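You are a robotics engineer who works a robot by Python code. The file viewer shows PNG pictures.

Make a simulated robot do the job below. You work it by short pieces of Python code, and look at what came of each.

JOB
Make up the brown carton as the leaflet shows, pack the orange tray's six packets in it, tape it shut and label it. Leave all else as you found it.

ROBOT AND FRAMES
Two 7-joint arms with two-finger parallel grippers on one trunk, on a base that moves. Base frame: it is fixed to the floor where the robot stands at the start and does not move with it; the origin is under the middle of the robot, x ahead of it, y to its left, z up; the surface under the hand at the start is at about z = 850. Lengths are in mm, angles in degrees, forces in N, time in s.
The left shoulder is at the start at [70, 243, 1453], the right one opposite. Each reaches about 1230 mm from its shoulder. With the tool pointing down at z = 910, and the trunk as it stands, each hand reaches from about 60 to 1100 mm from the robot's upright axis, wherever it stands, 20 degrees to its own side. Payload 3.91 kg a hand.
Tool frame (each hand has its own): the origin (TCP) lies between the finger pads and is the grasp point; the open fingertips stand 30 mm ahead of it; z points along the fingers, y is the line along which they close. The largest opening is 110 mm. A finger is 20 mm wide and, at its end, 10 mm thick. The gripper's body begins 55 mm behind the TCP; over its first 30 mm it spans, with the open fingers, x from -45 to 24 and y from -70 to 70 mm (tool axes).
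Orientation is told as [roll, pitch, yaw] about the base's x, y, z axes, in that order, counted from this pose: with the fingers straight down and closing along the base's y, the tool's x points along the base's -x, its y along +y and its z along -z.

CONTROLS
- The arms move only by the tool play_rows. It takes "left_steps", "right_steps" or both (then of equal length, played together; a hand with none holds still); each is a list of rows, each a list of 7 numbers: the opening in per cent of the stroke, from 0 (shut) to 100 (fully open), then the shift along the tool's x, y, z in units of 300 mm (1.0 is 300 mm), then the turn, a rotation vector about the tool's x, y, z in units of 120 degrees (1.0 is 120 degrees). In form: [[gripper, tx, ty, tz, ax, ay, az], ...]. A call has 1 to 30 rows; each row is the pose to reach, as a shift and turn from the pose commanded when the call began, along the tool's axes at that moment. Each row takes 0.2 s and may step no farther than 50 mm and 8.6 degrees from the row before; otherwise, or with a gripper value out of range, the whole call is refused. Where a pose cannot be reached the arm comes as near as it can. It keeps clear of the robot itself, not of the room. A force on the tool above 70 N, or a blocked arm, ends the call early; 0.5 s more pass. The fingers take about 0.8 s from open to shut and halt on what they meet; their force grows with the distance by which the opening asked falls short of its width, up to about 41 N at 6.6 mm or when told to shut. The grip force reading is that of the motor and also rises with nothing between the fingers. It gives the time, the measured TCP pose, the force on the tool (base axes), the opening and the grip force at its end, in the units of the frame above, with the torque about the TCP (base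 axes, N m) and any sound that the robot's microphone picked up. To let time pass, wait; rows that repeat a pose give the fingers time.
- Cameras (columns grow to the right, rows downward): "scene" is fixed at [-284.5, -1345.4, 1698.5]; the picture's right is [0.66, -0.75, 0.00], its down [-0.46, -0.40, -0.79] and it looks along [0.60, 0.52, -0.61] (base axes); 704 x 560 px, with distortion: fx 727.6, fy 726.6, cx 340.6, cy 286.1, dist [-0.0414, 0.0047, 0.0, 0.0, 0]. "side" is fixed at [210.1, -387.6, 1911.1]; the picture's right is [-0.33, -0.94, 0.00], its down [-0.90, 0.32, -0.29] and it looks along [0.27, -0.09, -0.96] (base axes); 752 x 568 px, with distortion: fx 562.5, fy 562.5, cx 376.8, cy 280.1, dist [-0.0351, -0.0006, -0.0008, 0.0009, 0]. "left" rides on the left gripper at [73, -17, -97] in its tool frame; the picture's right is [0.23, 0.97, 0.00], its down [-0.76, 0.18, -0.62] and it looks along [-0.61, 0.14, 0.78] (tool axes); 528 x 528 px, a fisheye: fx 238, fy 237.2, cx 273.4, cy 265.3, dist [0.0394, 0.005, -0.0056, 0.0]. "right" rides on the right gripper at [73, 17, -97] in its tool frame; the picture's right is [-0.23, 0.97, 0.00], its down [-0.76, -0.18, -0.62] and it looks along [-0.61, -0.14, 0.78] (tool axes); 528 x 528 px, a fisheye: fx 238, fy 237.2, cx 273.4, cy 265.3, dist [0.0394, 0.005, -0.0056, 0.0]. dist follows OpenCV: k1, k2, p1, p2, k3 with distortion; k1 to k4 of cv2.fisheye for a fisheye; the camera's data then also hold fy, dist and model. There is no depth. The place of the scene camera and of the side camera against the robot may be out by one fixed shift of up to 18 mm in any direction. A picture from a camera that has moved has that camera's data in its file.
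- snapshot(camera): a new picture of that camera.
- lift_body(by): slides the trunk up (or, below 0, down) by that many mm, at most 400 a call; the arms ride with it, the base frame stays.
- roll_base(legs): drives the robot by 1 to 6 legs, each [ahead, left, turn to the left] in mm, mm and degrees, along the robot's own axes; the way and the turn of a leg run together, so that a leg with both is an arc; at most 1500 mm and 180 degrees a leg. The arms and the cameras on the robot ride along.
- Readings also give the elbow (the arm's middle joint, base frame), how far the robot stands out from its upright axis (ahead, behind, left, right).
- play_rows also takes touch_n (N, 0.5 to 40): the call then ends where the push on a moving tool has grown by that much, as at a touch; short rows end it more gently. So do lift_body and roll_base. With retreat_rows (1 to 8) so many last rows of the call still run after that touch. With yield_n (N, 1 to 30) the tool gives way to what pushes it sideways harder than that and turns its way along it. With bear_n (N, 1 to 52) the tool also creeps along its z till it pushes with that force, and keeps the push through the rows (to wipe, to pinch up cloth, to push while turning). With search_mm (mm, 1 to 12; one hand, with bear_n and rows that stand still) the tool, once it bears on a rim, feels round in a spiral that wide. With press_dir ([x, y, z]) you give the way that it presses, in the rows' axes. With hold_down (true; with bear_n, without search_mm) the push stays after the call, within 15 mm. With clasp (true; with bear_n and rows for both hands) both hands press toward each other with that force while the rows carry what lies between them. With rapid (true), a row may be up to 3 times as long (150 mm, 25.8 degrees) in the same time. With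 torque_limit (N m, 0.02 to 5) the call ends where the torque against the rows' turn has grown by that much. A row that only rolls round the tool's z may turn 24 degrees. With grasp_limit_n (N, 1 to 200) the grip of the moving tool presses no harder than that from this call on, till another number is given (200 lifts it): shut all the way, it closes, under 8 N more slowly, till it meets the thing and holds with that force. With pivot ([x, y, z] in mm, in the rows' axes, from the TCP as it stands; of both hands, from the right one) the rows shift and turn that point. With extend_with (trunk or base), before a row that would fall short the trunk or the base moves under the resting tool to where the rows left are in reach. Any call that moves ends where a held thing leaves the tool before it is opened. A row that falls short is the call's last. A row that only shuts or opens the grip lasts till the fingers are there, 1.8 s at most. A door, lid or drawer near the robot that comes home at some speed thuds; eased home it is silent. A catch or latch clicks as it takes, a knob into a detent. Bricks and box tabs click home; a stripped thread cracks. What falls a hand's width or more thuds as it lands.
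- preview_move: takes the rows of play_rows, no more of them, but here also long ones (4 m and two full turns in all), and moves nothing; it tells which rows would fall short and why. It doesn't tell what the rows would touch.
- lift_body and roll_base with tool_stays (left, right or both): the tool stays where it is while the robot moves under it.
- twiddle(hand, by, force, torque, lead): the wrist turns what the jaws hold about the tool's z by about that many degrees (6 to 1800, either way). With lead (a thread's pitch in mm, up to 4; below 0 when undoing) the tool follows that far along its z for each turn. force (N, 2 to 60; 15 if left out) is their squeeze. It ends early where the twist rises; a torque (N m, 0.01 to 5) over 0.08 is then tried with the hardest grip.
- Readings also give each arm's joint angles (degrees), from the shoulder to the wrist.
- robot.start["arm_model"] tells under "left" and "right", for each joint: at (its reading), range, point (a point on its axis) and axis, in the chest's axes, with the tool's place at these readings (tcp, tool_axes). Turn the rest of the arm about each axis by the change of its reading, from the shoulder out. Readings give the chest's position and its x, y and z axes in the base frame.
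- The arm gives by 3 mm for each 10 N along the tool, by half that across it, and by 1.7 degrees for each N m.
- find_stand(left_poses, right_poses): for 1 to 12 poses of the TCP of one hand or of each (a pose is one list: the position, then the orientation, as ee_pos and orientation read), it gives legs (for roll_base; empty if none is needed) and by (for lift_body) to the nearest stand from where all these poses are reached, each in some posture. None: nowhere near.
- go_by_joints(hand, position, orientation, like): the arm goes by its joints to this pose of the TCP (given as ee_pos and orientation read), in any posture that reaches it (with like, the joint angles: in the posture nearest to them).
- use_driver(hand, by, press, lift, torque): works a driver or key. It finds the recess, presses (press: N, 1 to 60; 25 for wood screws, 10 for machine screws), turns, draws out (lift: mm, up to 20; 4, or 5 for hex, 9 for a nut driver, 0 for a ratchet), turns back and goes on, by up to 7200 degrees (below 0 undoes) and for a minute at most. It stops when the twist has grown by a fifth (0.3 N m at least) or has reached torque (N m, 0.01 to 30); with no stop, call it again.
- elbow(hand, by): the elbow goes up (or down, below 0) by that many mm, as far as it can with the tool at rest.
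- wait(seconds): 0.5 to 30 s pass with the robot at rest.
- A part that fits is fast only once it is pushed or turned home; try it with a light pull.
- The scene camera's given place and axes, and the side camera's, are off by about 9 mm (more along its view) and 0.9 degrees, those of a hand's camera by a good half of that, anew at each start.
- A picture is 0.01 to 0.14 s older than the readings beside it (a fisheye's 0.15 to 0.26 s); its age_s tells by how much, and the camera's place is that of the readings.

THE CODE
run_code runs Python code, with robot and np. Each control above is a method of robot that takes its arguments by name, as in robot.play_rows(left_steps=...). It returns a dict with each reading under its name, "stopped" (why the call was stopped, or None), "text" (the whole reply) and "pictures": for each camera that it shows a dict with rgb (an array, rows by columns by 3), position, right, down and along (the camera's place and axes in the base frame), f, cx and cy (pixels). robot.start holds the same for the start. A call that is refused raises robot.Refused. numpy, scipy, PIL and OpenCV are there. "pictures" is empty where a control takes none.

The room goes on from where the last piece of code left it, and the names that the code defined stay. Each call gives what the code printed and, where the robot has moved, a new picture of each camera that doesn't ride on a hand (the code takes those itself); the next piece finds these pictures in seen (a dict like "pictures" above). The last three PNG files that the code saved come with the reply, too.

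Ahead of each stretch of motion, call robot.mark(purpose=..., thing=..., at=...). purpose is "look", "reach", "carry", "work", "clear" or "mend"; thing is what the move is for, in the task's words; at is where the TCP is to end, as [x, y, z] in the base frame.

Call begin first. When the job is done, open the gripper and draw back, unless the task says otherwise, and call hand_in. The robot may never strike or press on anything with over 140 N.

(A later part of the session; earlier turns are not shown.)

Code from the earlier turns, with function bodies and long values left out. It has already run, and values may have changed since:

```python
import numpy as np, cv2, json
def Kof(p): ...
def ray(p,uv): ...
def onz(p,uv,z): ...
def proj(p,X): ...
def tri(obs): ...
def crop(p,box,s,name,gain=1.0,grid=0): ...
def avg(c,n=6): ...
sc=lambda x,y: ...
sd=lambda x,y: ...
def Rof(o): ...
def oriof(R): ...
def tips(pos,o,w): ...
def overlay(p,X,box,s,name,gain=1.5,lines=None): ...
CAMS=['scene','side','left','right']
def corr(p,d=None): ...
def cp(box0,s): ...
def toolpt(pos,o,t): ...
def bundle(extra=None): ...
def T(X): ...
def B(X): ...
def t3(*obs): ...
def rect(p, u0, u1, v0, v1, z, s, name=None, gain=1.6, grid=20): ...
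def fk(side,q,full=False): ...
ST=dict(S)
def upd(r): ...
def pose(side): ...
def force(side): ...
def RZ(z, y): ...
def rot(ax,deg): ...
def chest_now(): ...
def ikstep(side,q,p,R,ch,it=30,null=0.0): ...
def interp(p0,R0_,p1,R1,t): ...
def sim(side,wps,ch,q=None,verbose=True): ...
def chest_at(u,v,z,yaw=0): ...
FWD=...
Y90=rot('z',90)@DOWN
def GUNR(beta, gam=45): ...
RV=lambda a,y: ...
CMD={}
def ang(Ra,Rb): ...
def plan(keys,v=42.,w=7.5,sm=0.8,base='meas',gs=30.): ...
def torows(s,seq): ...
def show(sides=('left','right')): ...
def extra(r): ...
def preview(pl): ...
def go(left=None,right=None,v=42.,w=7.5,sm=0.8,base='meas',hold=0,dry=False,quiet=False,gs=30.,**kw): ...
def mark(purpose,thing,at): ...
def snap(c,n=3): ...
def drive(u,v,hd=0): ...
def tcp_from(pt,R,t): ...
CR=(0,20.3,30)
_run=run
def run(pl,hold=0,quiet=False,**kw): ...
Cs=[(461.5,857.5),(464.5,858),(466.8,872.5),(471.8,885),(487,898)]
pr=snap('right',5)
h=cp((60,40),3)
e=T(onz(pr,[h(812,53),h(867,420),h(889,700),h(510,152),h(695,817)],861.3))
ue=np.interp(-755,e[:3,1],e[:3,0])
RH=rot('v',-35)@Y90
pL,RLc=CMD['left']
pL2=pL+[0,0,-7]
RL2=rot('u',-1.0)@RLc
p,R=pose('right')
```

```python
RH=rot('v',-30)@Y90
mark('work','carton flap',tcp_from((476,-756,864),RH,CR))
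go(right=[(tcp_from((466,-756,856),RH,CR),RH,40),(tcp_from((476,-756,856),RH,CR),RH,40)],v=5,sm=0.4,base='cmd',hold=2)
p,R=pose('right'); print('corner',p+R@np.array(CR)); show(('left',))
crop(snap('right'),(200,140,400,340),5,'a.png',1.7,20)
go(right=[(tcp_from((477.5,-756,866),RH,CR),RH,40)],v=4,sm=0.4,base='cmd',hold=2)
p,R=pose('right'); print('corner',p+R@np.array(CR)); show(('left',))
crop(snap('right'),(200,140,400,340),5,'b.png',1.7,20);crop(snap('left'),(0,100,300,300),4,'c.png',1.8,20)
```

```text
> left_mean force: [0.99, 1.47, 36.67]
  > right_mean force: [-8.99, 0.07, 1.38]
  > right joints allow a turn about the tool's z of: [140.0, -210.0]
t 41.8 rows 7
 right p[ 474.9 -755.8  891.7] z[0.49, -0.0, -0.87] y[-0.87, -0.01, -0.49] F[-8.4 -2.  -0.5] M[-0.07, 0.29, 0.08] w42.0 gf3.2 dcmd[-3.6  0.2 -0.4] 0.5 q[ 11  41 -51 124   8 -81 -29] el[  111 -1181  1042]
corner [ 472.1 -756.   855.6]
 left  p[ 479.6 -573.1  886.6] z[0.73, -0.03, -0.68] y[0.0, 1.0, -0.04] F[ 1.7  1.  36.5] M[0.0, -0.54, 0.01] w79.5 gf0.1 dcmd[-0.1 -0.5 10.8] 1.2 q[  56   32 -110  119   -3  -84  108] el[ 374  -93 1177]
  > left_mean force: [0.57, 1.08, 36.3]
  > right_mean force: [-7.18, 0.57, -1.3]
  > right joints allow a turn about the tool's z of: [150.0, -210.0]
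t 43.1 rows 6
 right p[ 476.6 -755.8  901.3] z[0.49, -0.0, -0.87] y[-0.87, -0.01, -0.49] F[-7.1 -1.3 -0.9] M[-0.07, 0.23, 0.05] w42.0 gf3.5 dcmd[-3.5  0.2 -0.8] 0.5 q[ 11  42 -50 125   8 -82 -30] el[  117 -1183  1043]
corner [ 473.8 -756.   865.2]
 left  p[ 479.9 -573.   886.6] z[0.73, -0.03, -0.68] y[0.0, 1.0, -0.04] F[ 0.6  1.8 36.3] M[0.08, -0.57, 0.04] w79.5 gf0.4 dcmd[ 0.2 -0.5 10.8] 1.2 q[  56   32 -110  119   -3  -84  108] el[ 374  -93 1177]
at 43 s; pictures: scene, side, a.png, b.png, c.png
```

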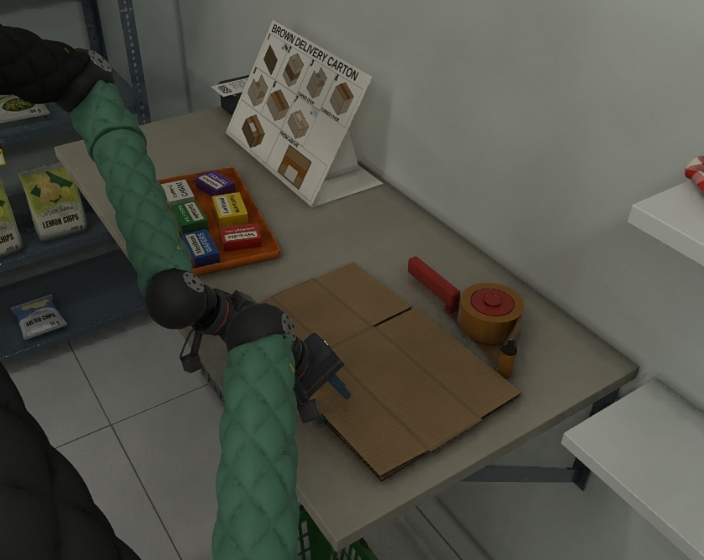

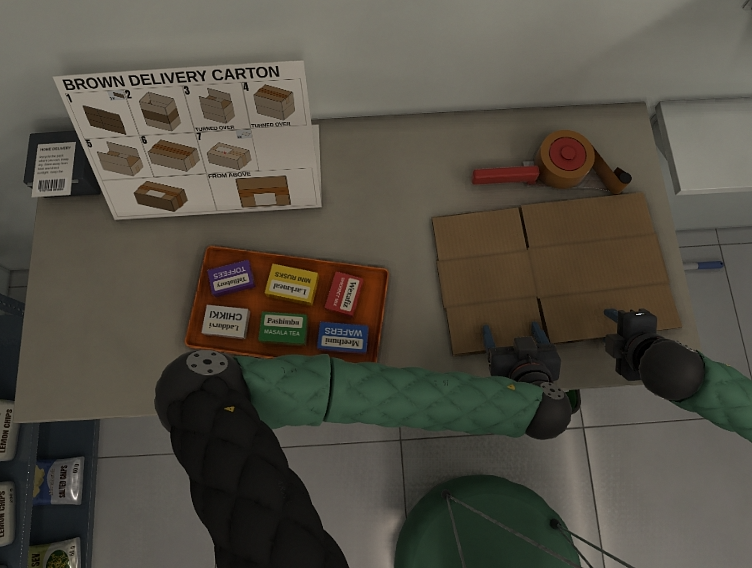

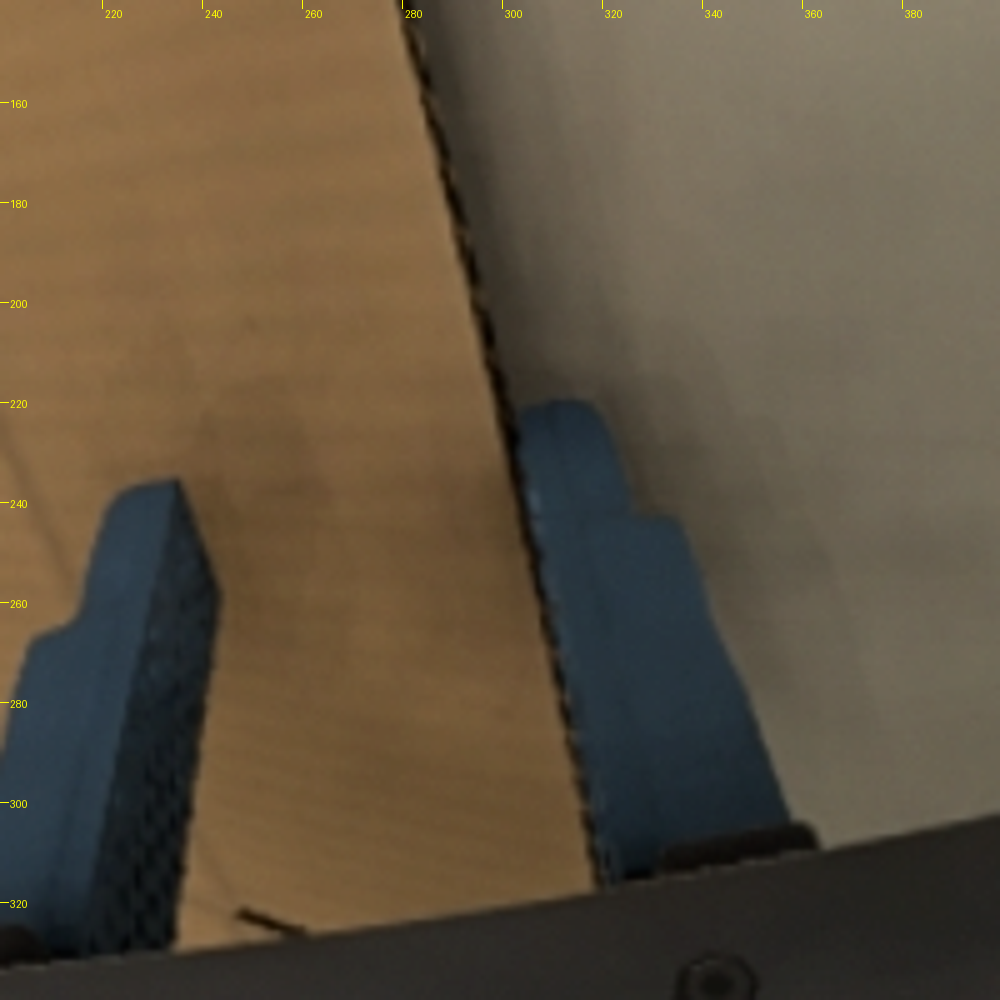

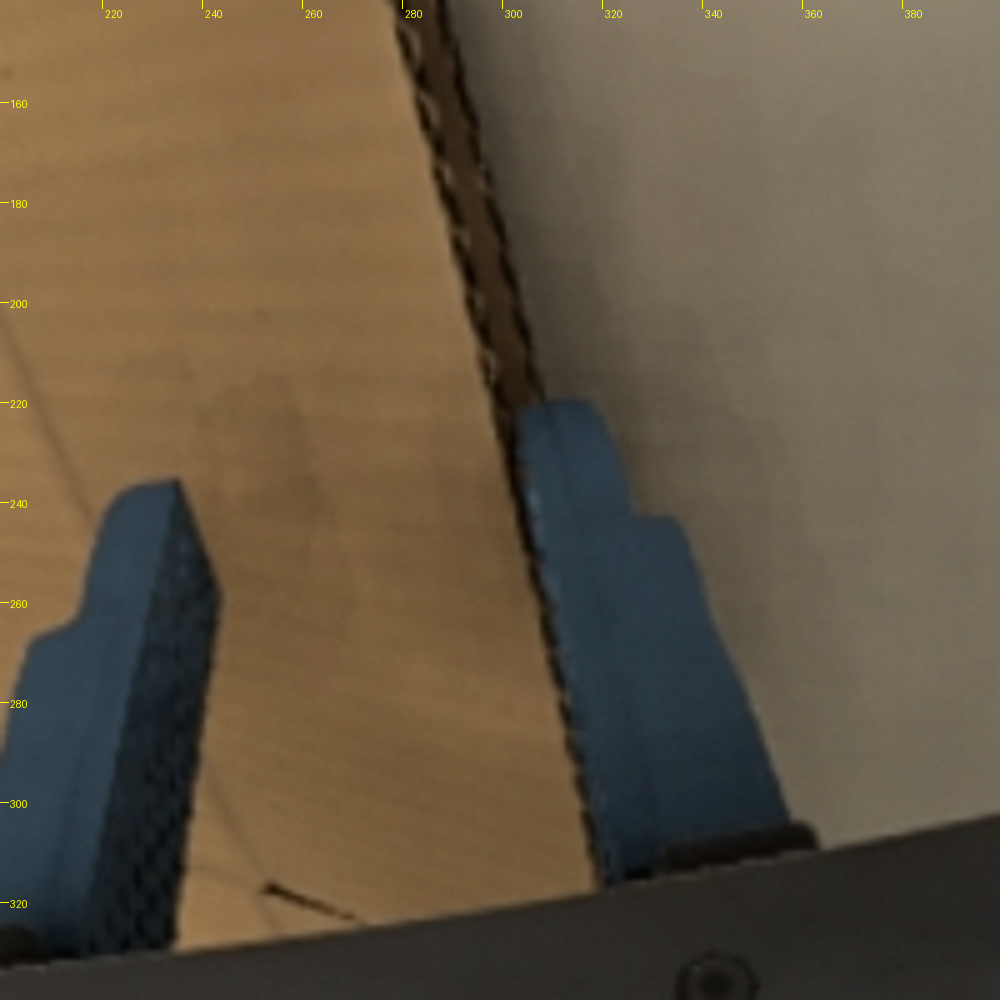

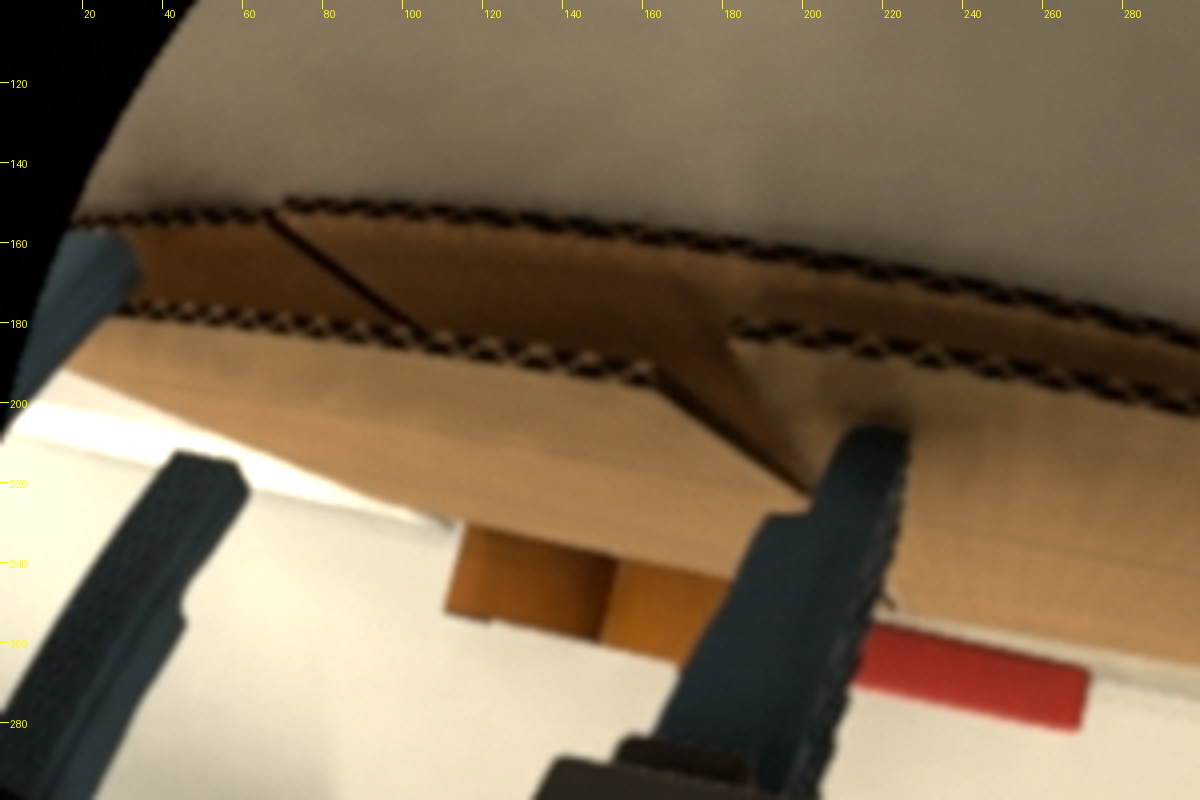

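```python
RHa=lambda a,y=0: rot('z',y)@rot('v',-a)@Y90
ks=[((479.5,-756,879.5),40,0),((487.5,-756,890.8),45,1),((502.5,-762,895.8),45,2),((520,-790,896),45,2.5),((529,-816,893.6),45,2.5)]
mark('work','carton flap',tcp_from((529,-816,893.6),RHa(45,2.5),(0,1.5,30)))
kr=[(tcp_from(c,RHa(a,y),CR),RHa(a,y),40) for c,a,y in ks]
go(right=kr,v=[6,7,10,16,16],w=4,sm=0.5,base='cmd',hold=2)
p,R=pose('right'); print('corner',p+R@np.array(CR)); show(('left',))
crop(snap('right'),(60,40,480,340),3,'b.png',1.5,20);crop(snap('left'),(0,40,480,340),2.8,'a.png',1.8,20)
```

```text
> left_mean force: [0.49, 0.34, 34.59]
  > right_mean force: [-3.81, 3.66, -2.7]
  > right joints allow a turn about the tool's z of: [160.0, -210.0]
t 46.0 rows 14
 right p[ 520.3 -817.3  926.3] z[0.7, 0.03, -0.71] y[-0.71, -0.03, -0.7] F[-5.   1.9 -2.6] M[0.06, 0.17, 0.08] w41.9 gf1.9 dcmd[-1.8 -1.  -2.9] 0.4 q[  9  49 -48 126  -1 -67 -27] el[   99 -1232  1087]
corner [ 527.  -816.9  890.7]
 left  p[ 479.6 -572.5  887. ] z[0.73, -0.02, -0.69] y[0.0, 1.0, -0.03] F[ 0.5  1.7 35. ] M[0.1, -0.52, 0.0] w79.5 gf0.0 dcmd[ 0.   0.  11.2] 1.2 q[  56   32 -110  119   -3  -84  108] el[ 374  -93 1177]
at 46 s; pictures: scene, side, b.png, a.png
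```

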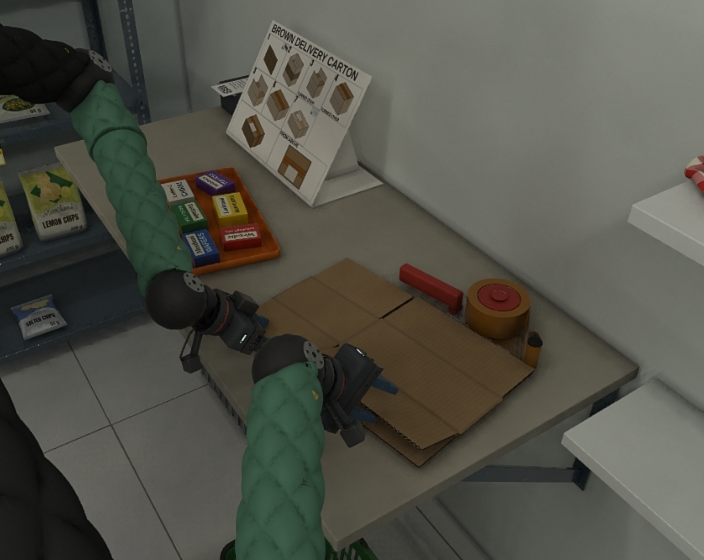

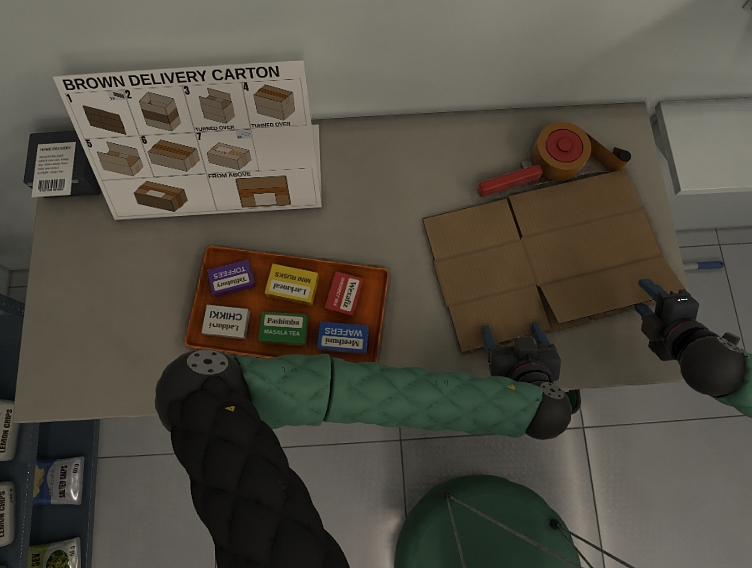

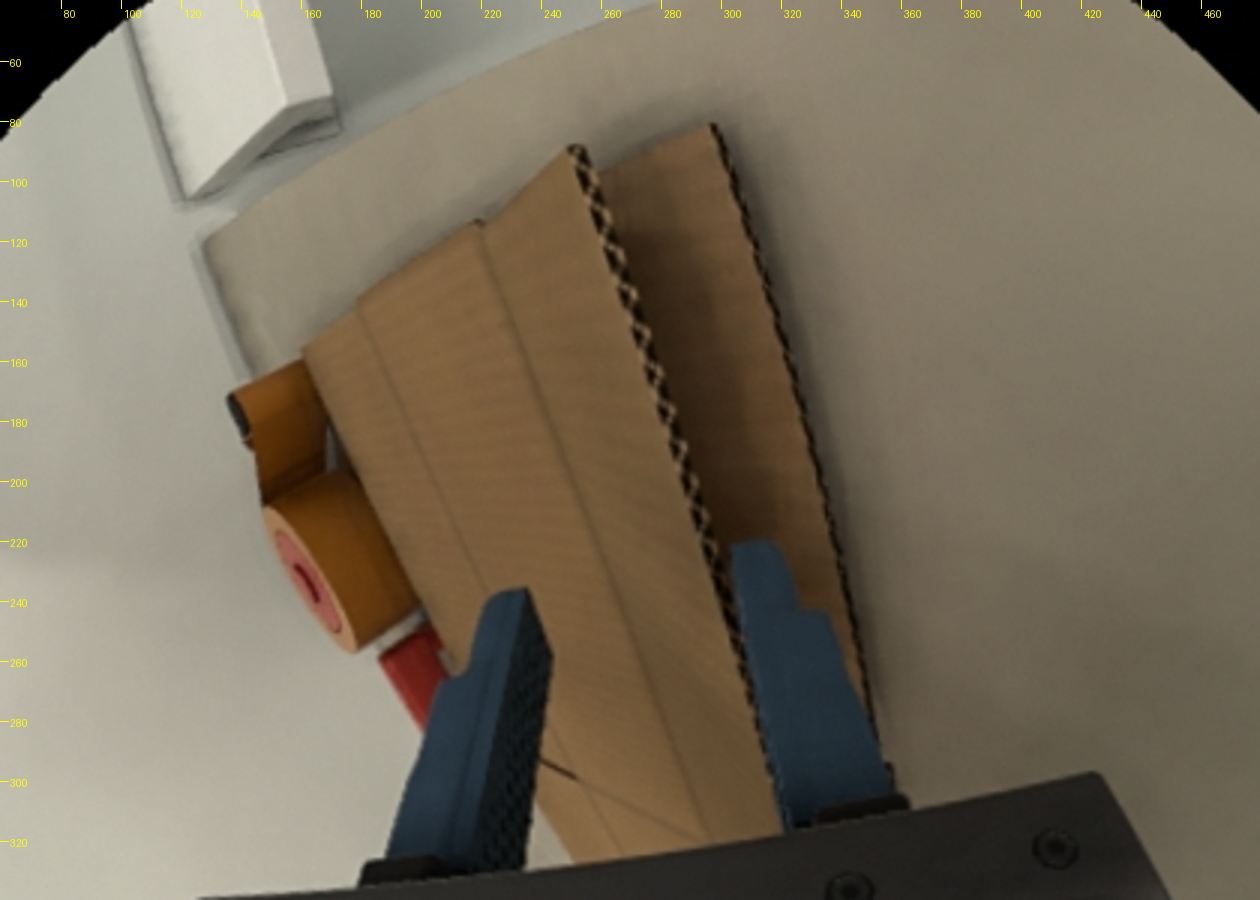

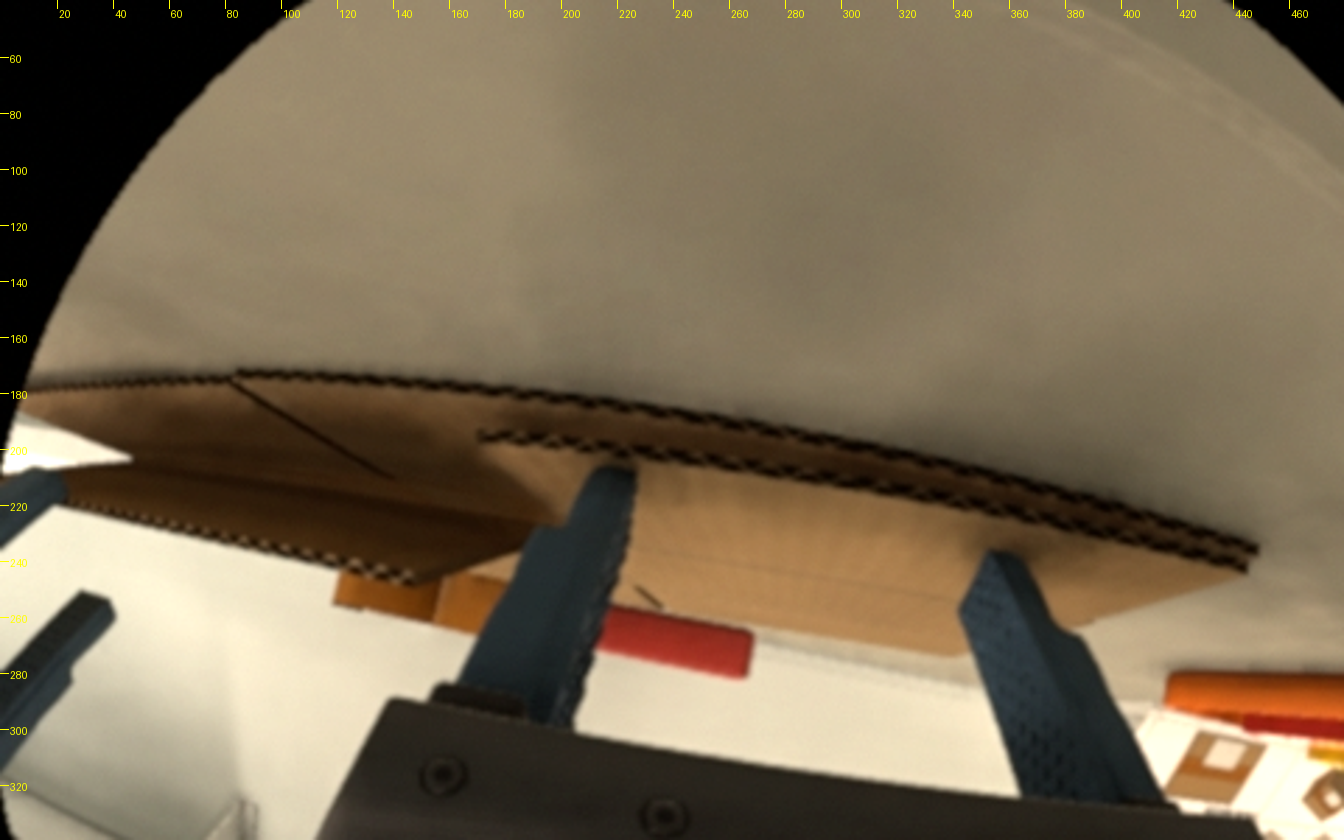

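```python
P4={c:snap(c,5) for c in CAMS}
rect(P4['side'],420,920,-950,-400,861,2.4,'a.png',1.6)
h=cp((60,40),3)
print('right cam',T(onz(P4['right'],[h(482,222),h(705,835),h(360,303),h(578,778)],861.5)),T(onz(P4['right'],[h(712,125),h(885,765)],855)))
X,e=tri([(P4['right'],h(572,146)),(P4['scene'],(421,447))]); print('flap corner',T(X),e)
```

```text
right cam [[ 627.1 -893.6  861.5]
 [ 589.7 -643.5  861.5]
 [ 728.1 -875.   861.5]
 [ 684.5 -620.7  861.5]] [[ 544.9 -905.3  855. ]
 [ 507.9 -734.   855. ]]
flap corner [ 541.8 -904.6  897.1] [0.1, 0.1]
at 46 s; pictures: a.png
```

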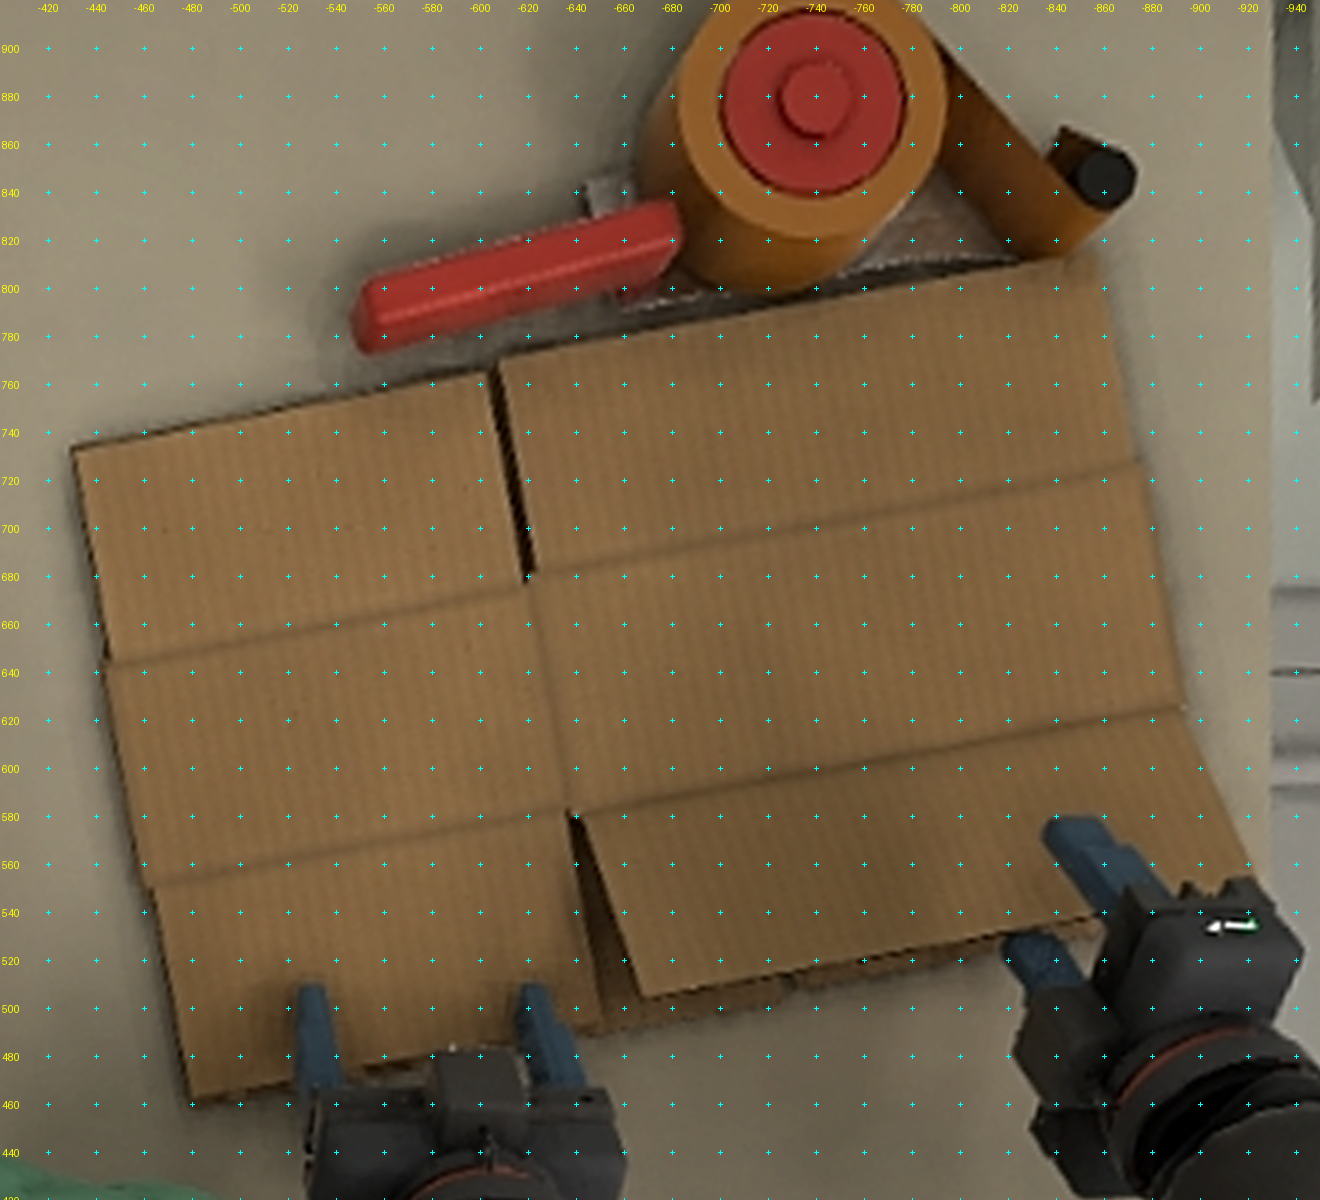

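```python
CY=10.1; eu=rot('z',CY)@np.array([1.,0,0]); ev=rot('z',CY)@np.array([0,1.,0]); ez=np.array([0,0,1.])
O=np.array([625.5,-893.6,860.])
p,R=pose('right'); c=p+R@np.array(CR); d=c-O; r0=np.hypot(d@eu,d[2]); a0=np.degrees(np.arctan2(d[2],-d@eu)); vv=d@ev; print(r0,a0,vv)
def arcpt(a,r,vv=vv): return O+ev*vv+r*(-eu*np.cos(np.radians(a))+ez*np.sin(np.radians(a)))
def mom():
    p,R=pose('right'); c=p+R@np.array(CR); d=c-O; F=T(ST['right_mean force']); 
    return dict(r=round(np.hypot(d@eu,d[2]),1),a=round(np.degrees(np.arctan2(d[2],-d@eu)),1),M=round(np.cross(d,F)@ev/1000,3),Fu=round(F@eu,1),Fz=round(F[2],1))
kr=[(tcp_from(arcpt(a+1.5,r0-dr),RHa(45,y),CR),RHa(45,y),40) for a,dr,y in [(28,0.3,6),(37,0.5,9),(46,0.8,10),(56,1.2,10),(66,2,10)]]
mark('work','carton flap',kr[-1][0])
go(right=kr,v=10,w=3,sm=0.5,base='cmd',hold=3); print(mom())
crop(snap('right'),(60,40,480,340),3,'b.png',1.5,20);crop(snap('left'),(0,40,480,340),2.8,'a.png',1.8,20)
```

```text
88.99733983275262 20.17700896214373 92.74101226139065
  > left_mean force: [0.24, 0.68, 34.76]
  > right_mean force: [-5.25, 2.05, 0.72]
  > right joints allow a turn about the tool's z of: [180.0, -200.0]
t 48.5 rows 12
 right p[ 567.4 -811.1  975.4] z[0.69, 0.12, -0.71] y[-0.7, -0.12, -0.71] F[-5.3  0.4  0.1] M[-0.01, 0.22, 0.04] w41.6 gf1.6 dcmd[-2.3 -1.7 -0.5] 0.1 q[ 17  50 -48 125  10 -64 -35] el[  144 -1240  1110]
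{'r': np.float64(87.5), 'a': np.float64(65.8), 'M': np.float64(-0.407), 'Fu': np.float64(-5.4), 'Fz': np.float64(0.7)}
at 49 s; pictures: scene, side, b.png, a.png
```

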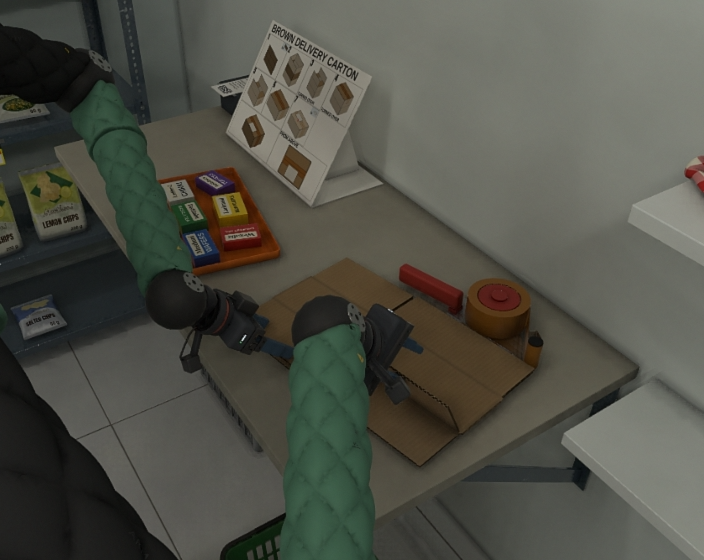

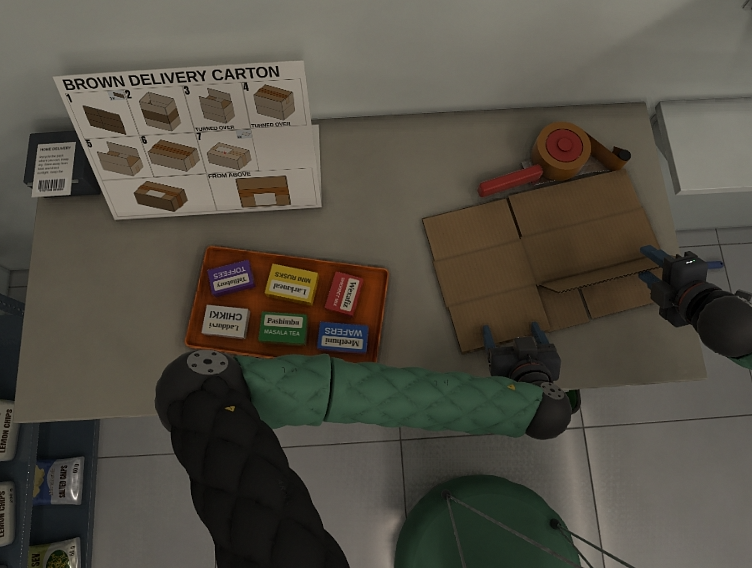

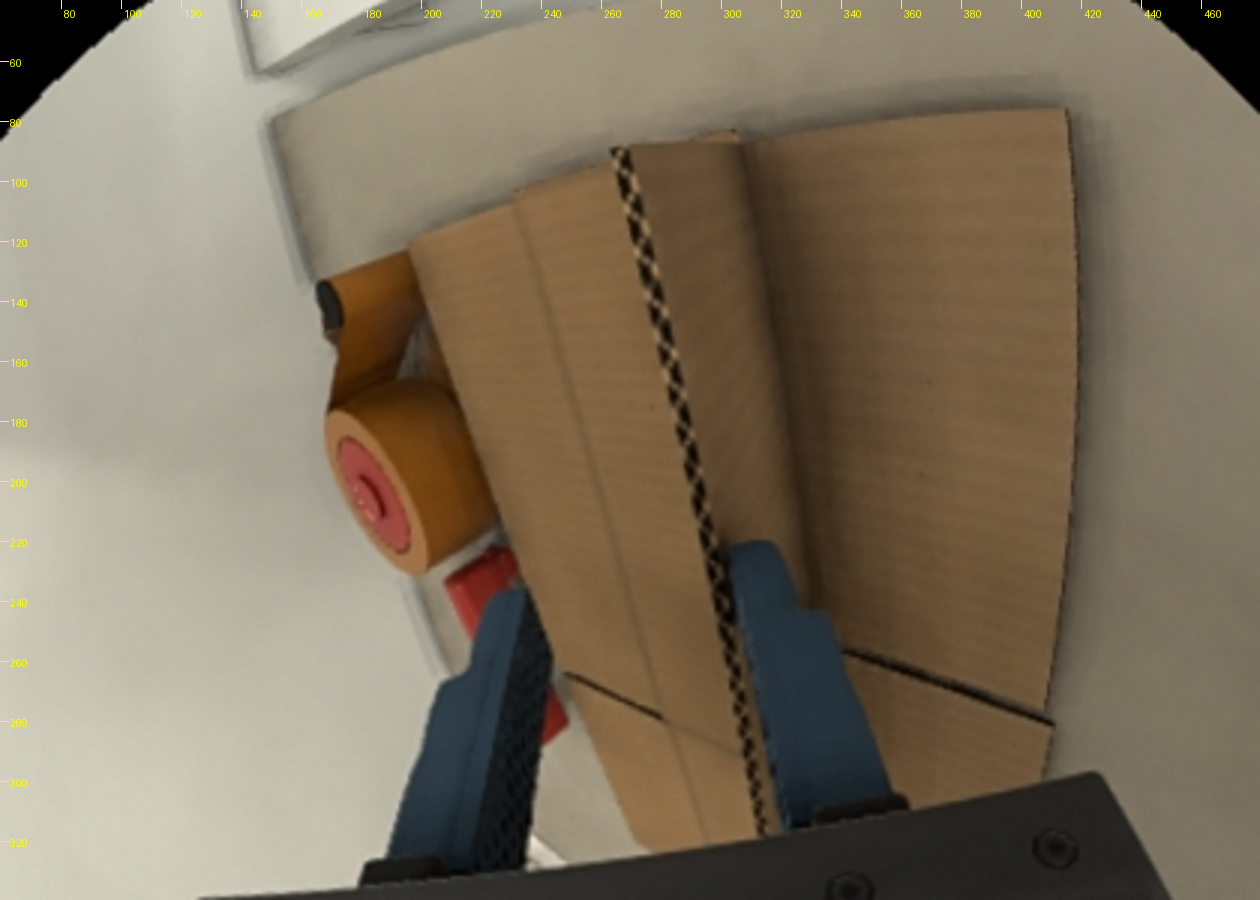

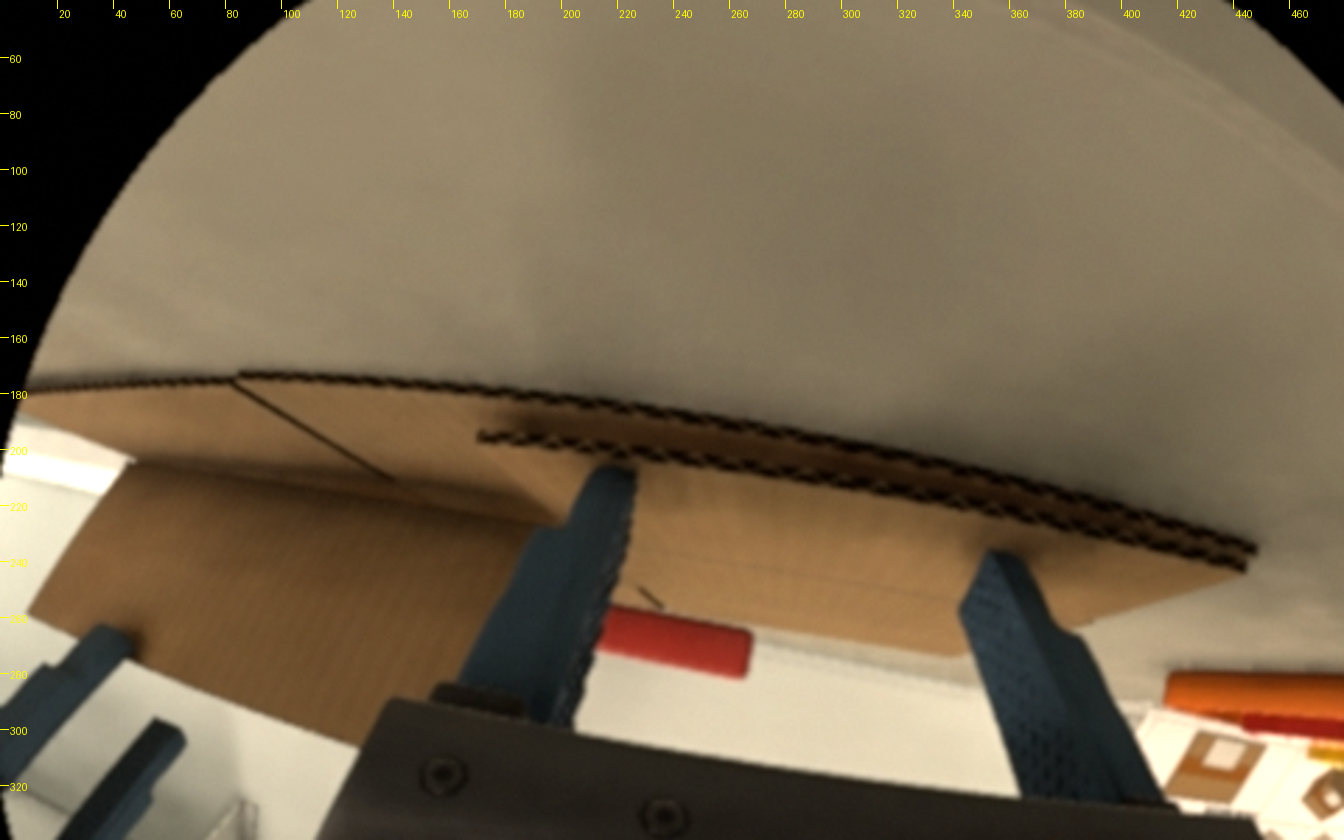

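```python
kr=[(tcp_from(arcpt(a,r),RHa(aa,10),CR),RHa(aa,10),40) for a,r,aa in [(56,87.3,45),(45,87,47),(33,86,50)]]
go(right=kr,v=14,w=3,sm=0.5,base='cmd',hold=2); print(mom())
pr=snap('right'); ps=snap('scene')
crop(pr,(60,40,480,340),3,'b.png',1.5,20);crop(ps,(340,330,540,480),5,'a.png',1.8,20)
```

```text
> left_mean force: [0.04, 1.01, 34.62]
  > right_mean force: [-0.3, -0.14, 0.3]
  > right joints allow a turn about the tool's z of: [170.0, -200.0]
t 50.2 rows 8
 right p[ 527.1 -818.2  940.1] z[0.76, 0.13, -0.64] y[-0.63, -0.11, -0.77] F[-0.1  0.2  0.4] M[-0.03, -0.01, -0.02] w41.3 gf0.1 dcmd[-1.3 -1.5 -1.6] 0.3 q[  9  52 -48 126  -3 -58 -29] el[   92 -1251  1103]
{'r': np.float64(86.4), 'a': np.float64(31.6), 'M': np.float64(0.009), 'Fu': np.float64(-0.3), 'Fz': np.float64(0.3)}
at 50 s; pictures: scene, side, b.png, a.png
```

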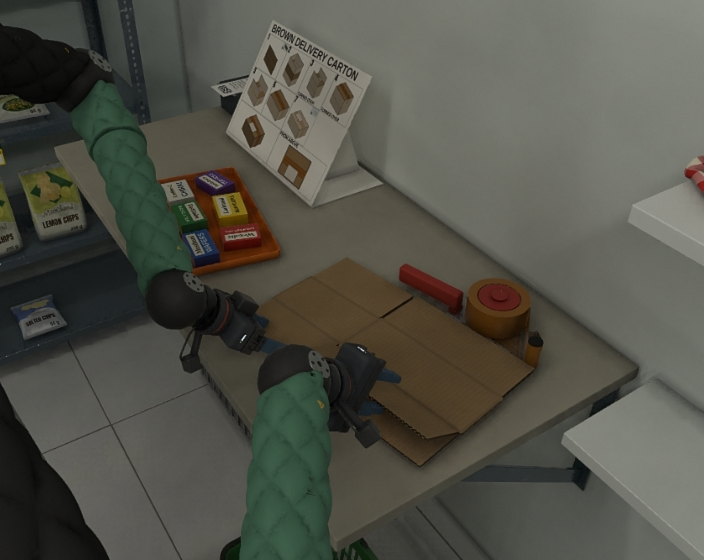

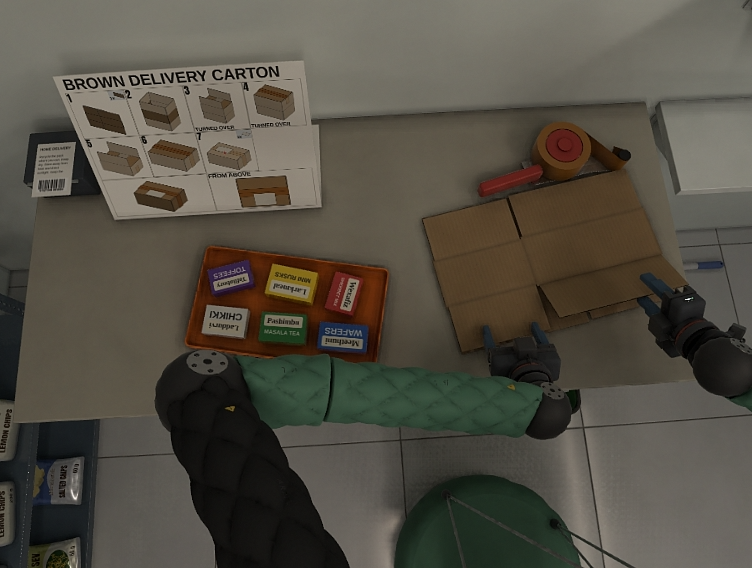

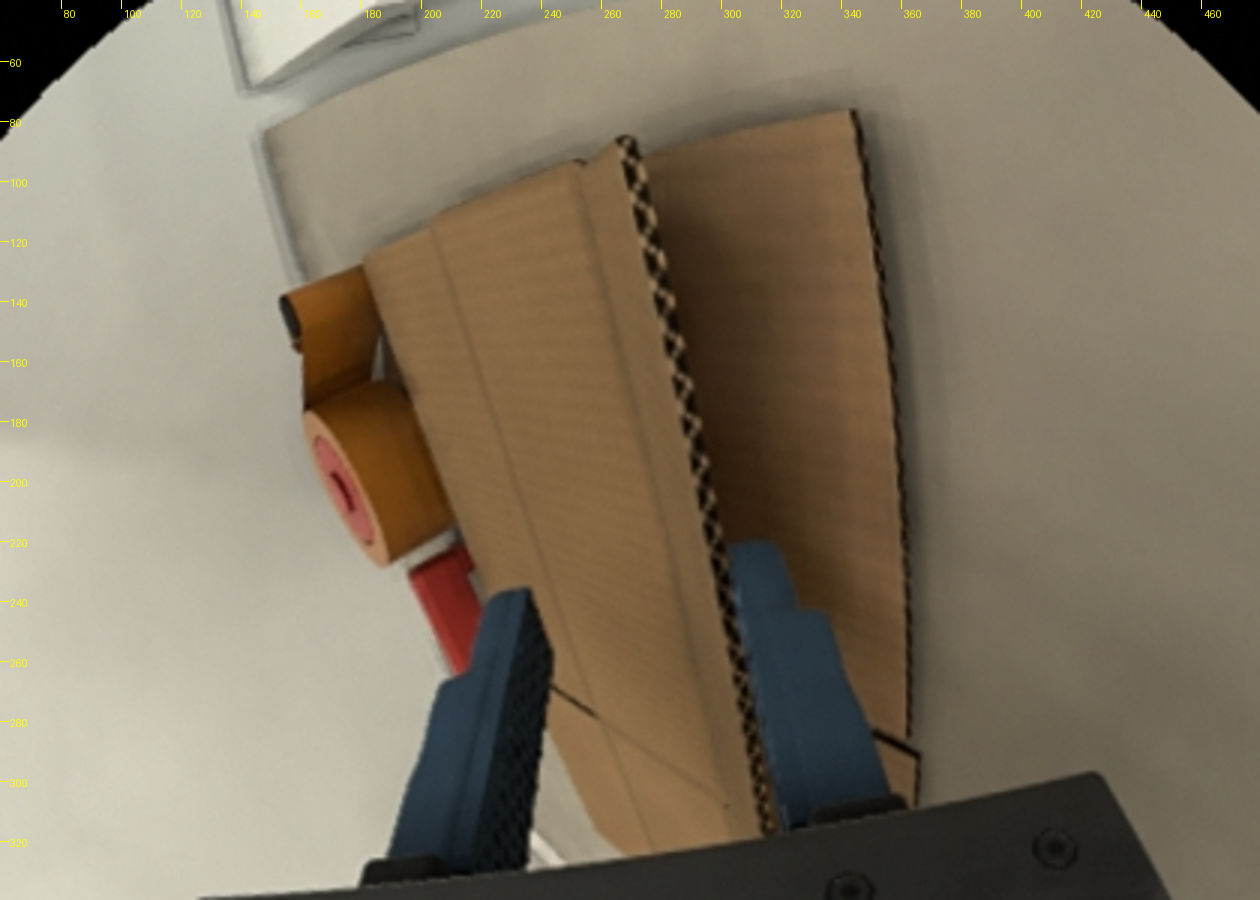

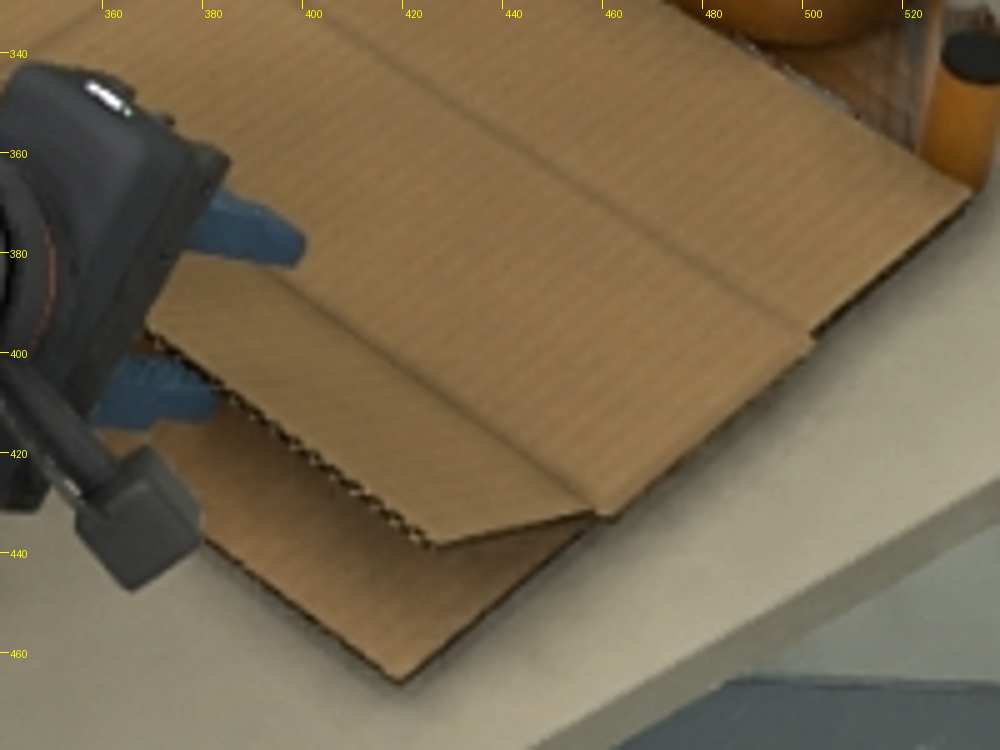

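```python
def flapgrip(O_,yaw,phi,r,vv_):
    eu_=rot('z',yaw)@np.array([1.,0,0]); ev_=rot('z',yaw)@np.array([0,1.,0])
    return np.array(O_)+ev_*vv_+r*(-eu_*np.cos(np.radians(phi))+ez*np.sin(np.radians(phi))), RHa(90-phi,yaw)
pg,Rg=flapgrip(O,CY,34,79,vv)
mark('reach','carton flap',pg)
kr=[(pg-Rg[:,2]*34-Rg[:,1]*9,Rg,30),(pg-Rg[:,1]*6,Rg,26),(pg,Rg,8),(pg,Rg,0)]
go(right=kr,v=[10,14,5,5],w=4,sm=0.4,gs=10,hold=3)
crop(snap('right'),(60,40,480,340),3,'b.png',1.5,20)
```

```text
> left_mean force: [-0.19, 1.94, 36.9]
  > right_mean force: [0.39, 0.72, 2.66]
  > right joints allow a turn about the tool's z of: [170.0, -210.0]
t 52.8 rows 11
 right p[ 544.6 -812.   906.1] z[0.82, 0.15, -0.55] y[-0.54, -0.1, -0.83] F[0.3 0.3 3.1] M[-0.08, -0.28, 0.09] w2.4 gf41.2 dcmd[-0.2  1.8  1.9] 0.6 q[  7  49 -48 120 -14 -50 -25] el[   80 -1229  1081]
at 53 s; pictures: scene, side, b.png
```

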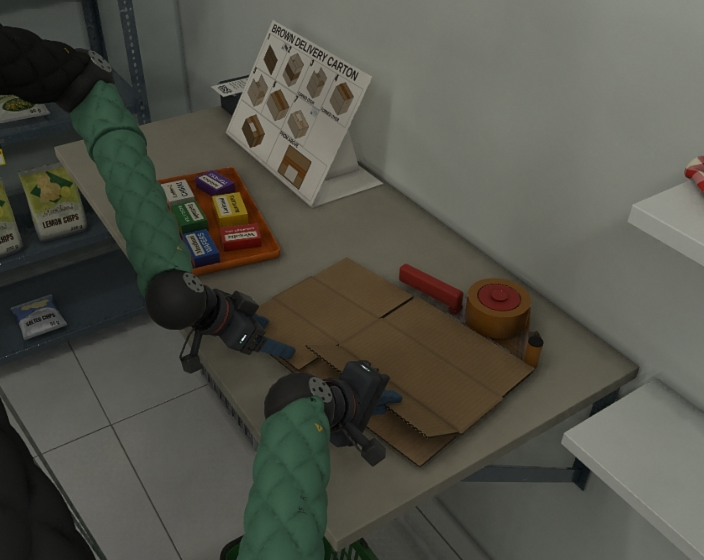

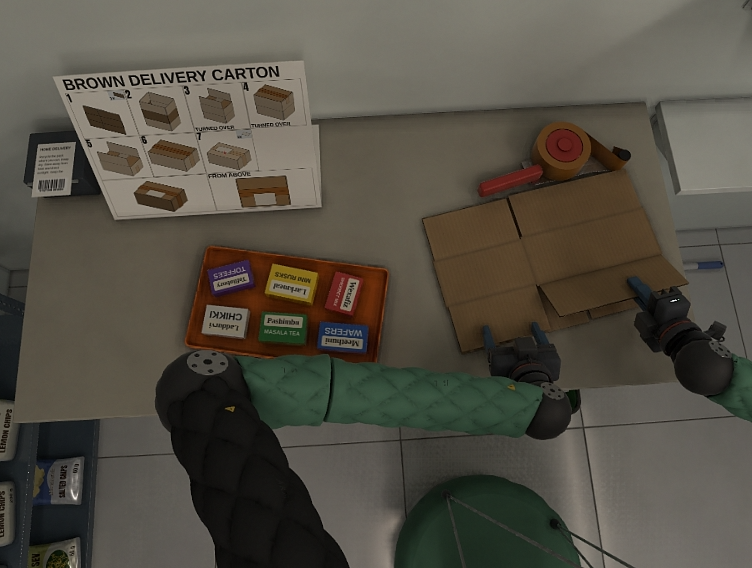

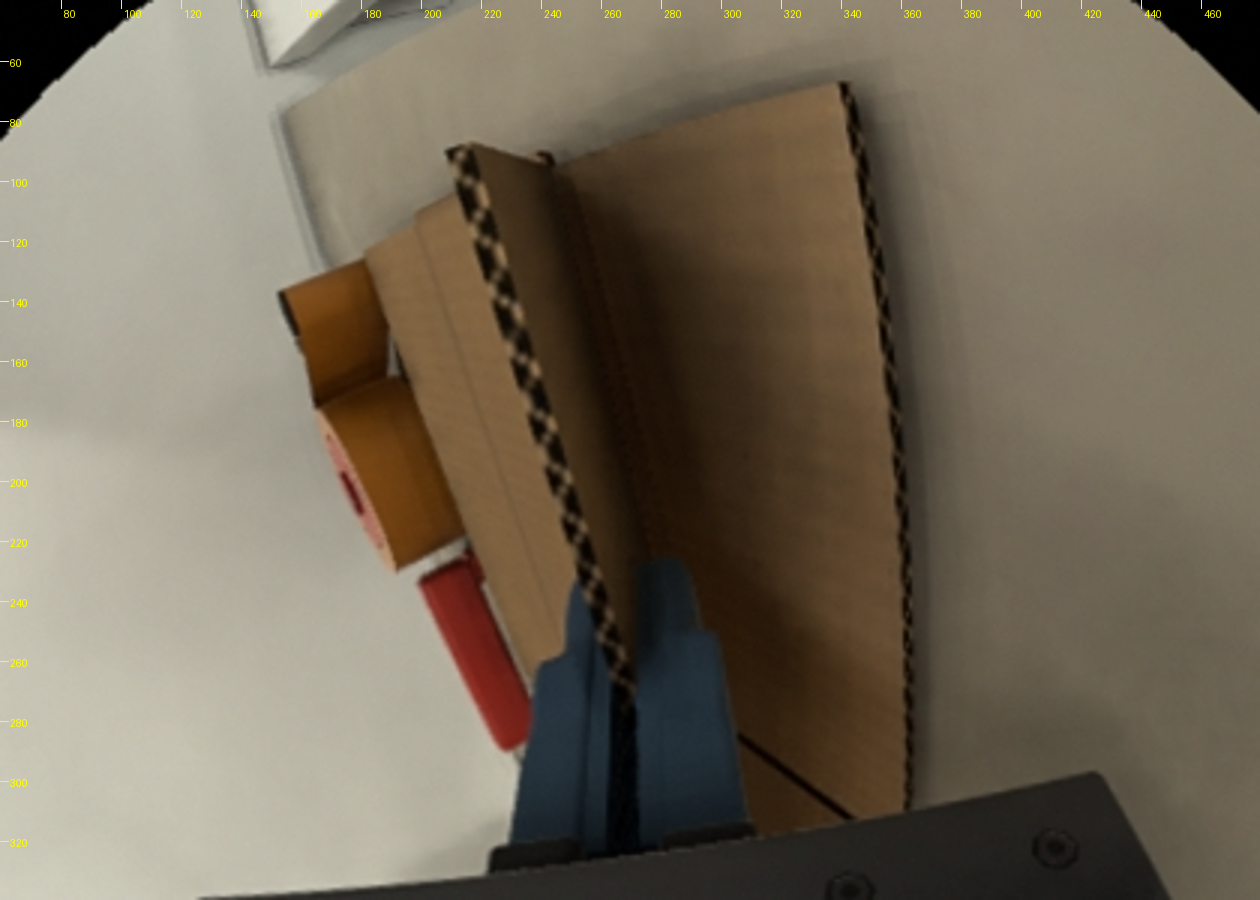

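```python
OA=O+[0,0,1.5]; OB=np.array([525,-910,862.])
RP=FWD(60); LC=(10,0,30)
mark('work','brown carton',flapgrip(OB,0,50,79,vv)[0])
CMD['left']=CMD['left']; pl0=pose('left')[0]
kl=[(pl0+[-4,0,22],FWD(47),70),((430,-570,935),FWD(54),35),((385,-620,915),RP,0),(tcp_from((425,-675,872),RP,LC),RP,0),(tcp_from((467,-675,861),RP,LC),RP,0)]
kr=[flapgrip(OA,CY,35,79,vv)+(0,),flapgrip(OA*.6+OB*.4,CY*.6,42,79,vv)+(0,),flapgrip(OA*.15+OB*.85,CY*.15,48,79,vv)+(0,),flapgrip(OB,0,50,79,vv)+(0,),None]
go(kl,kr,v=[14,22,25,25,18],w=5,sm=0.6,base='cmd',hold=1)
crop(snap('left'),(0,40,480,340),2.8,'a.png',1.8,20)
```

```text
> left joints allow a turn about the tool's z of: [320.0, -120.0]
  > right joints allow a turn about the tool's z of: [160.0, -210.0]
t 56.3 rows 16
 left  p[ 445.9 -673.2  883.4] z[0.87, 0.0, -0.5] y[0.0, 1.0, 0.0] F[-0.6 -0.4 -0.1] M[-0.01, -0.03, 0.03] w0.0 gf27.5 dcmd[-0.1  1.8 -1.3] 0.3 q[  52   20 -113  114  -16  -98  109] el[ 387 -205 1120]
 right p[ 475.6 -817.2  924.2] z[0.64, 0.01, -0.77] y[-0.77, -0.0, -0.64] F[0.5 0.7 0.6] M[0.03, -0.28, -0.02] w2.4 gf41.4 dcmd[1.4 0.  1.7] 0.4 q[  6  50 -48 129   0 -72 -25] el[   77 -1238  1088]
at 56 s; pictures: scene, side, a.png
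```

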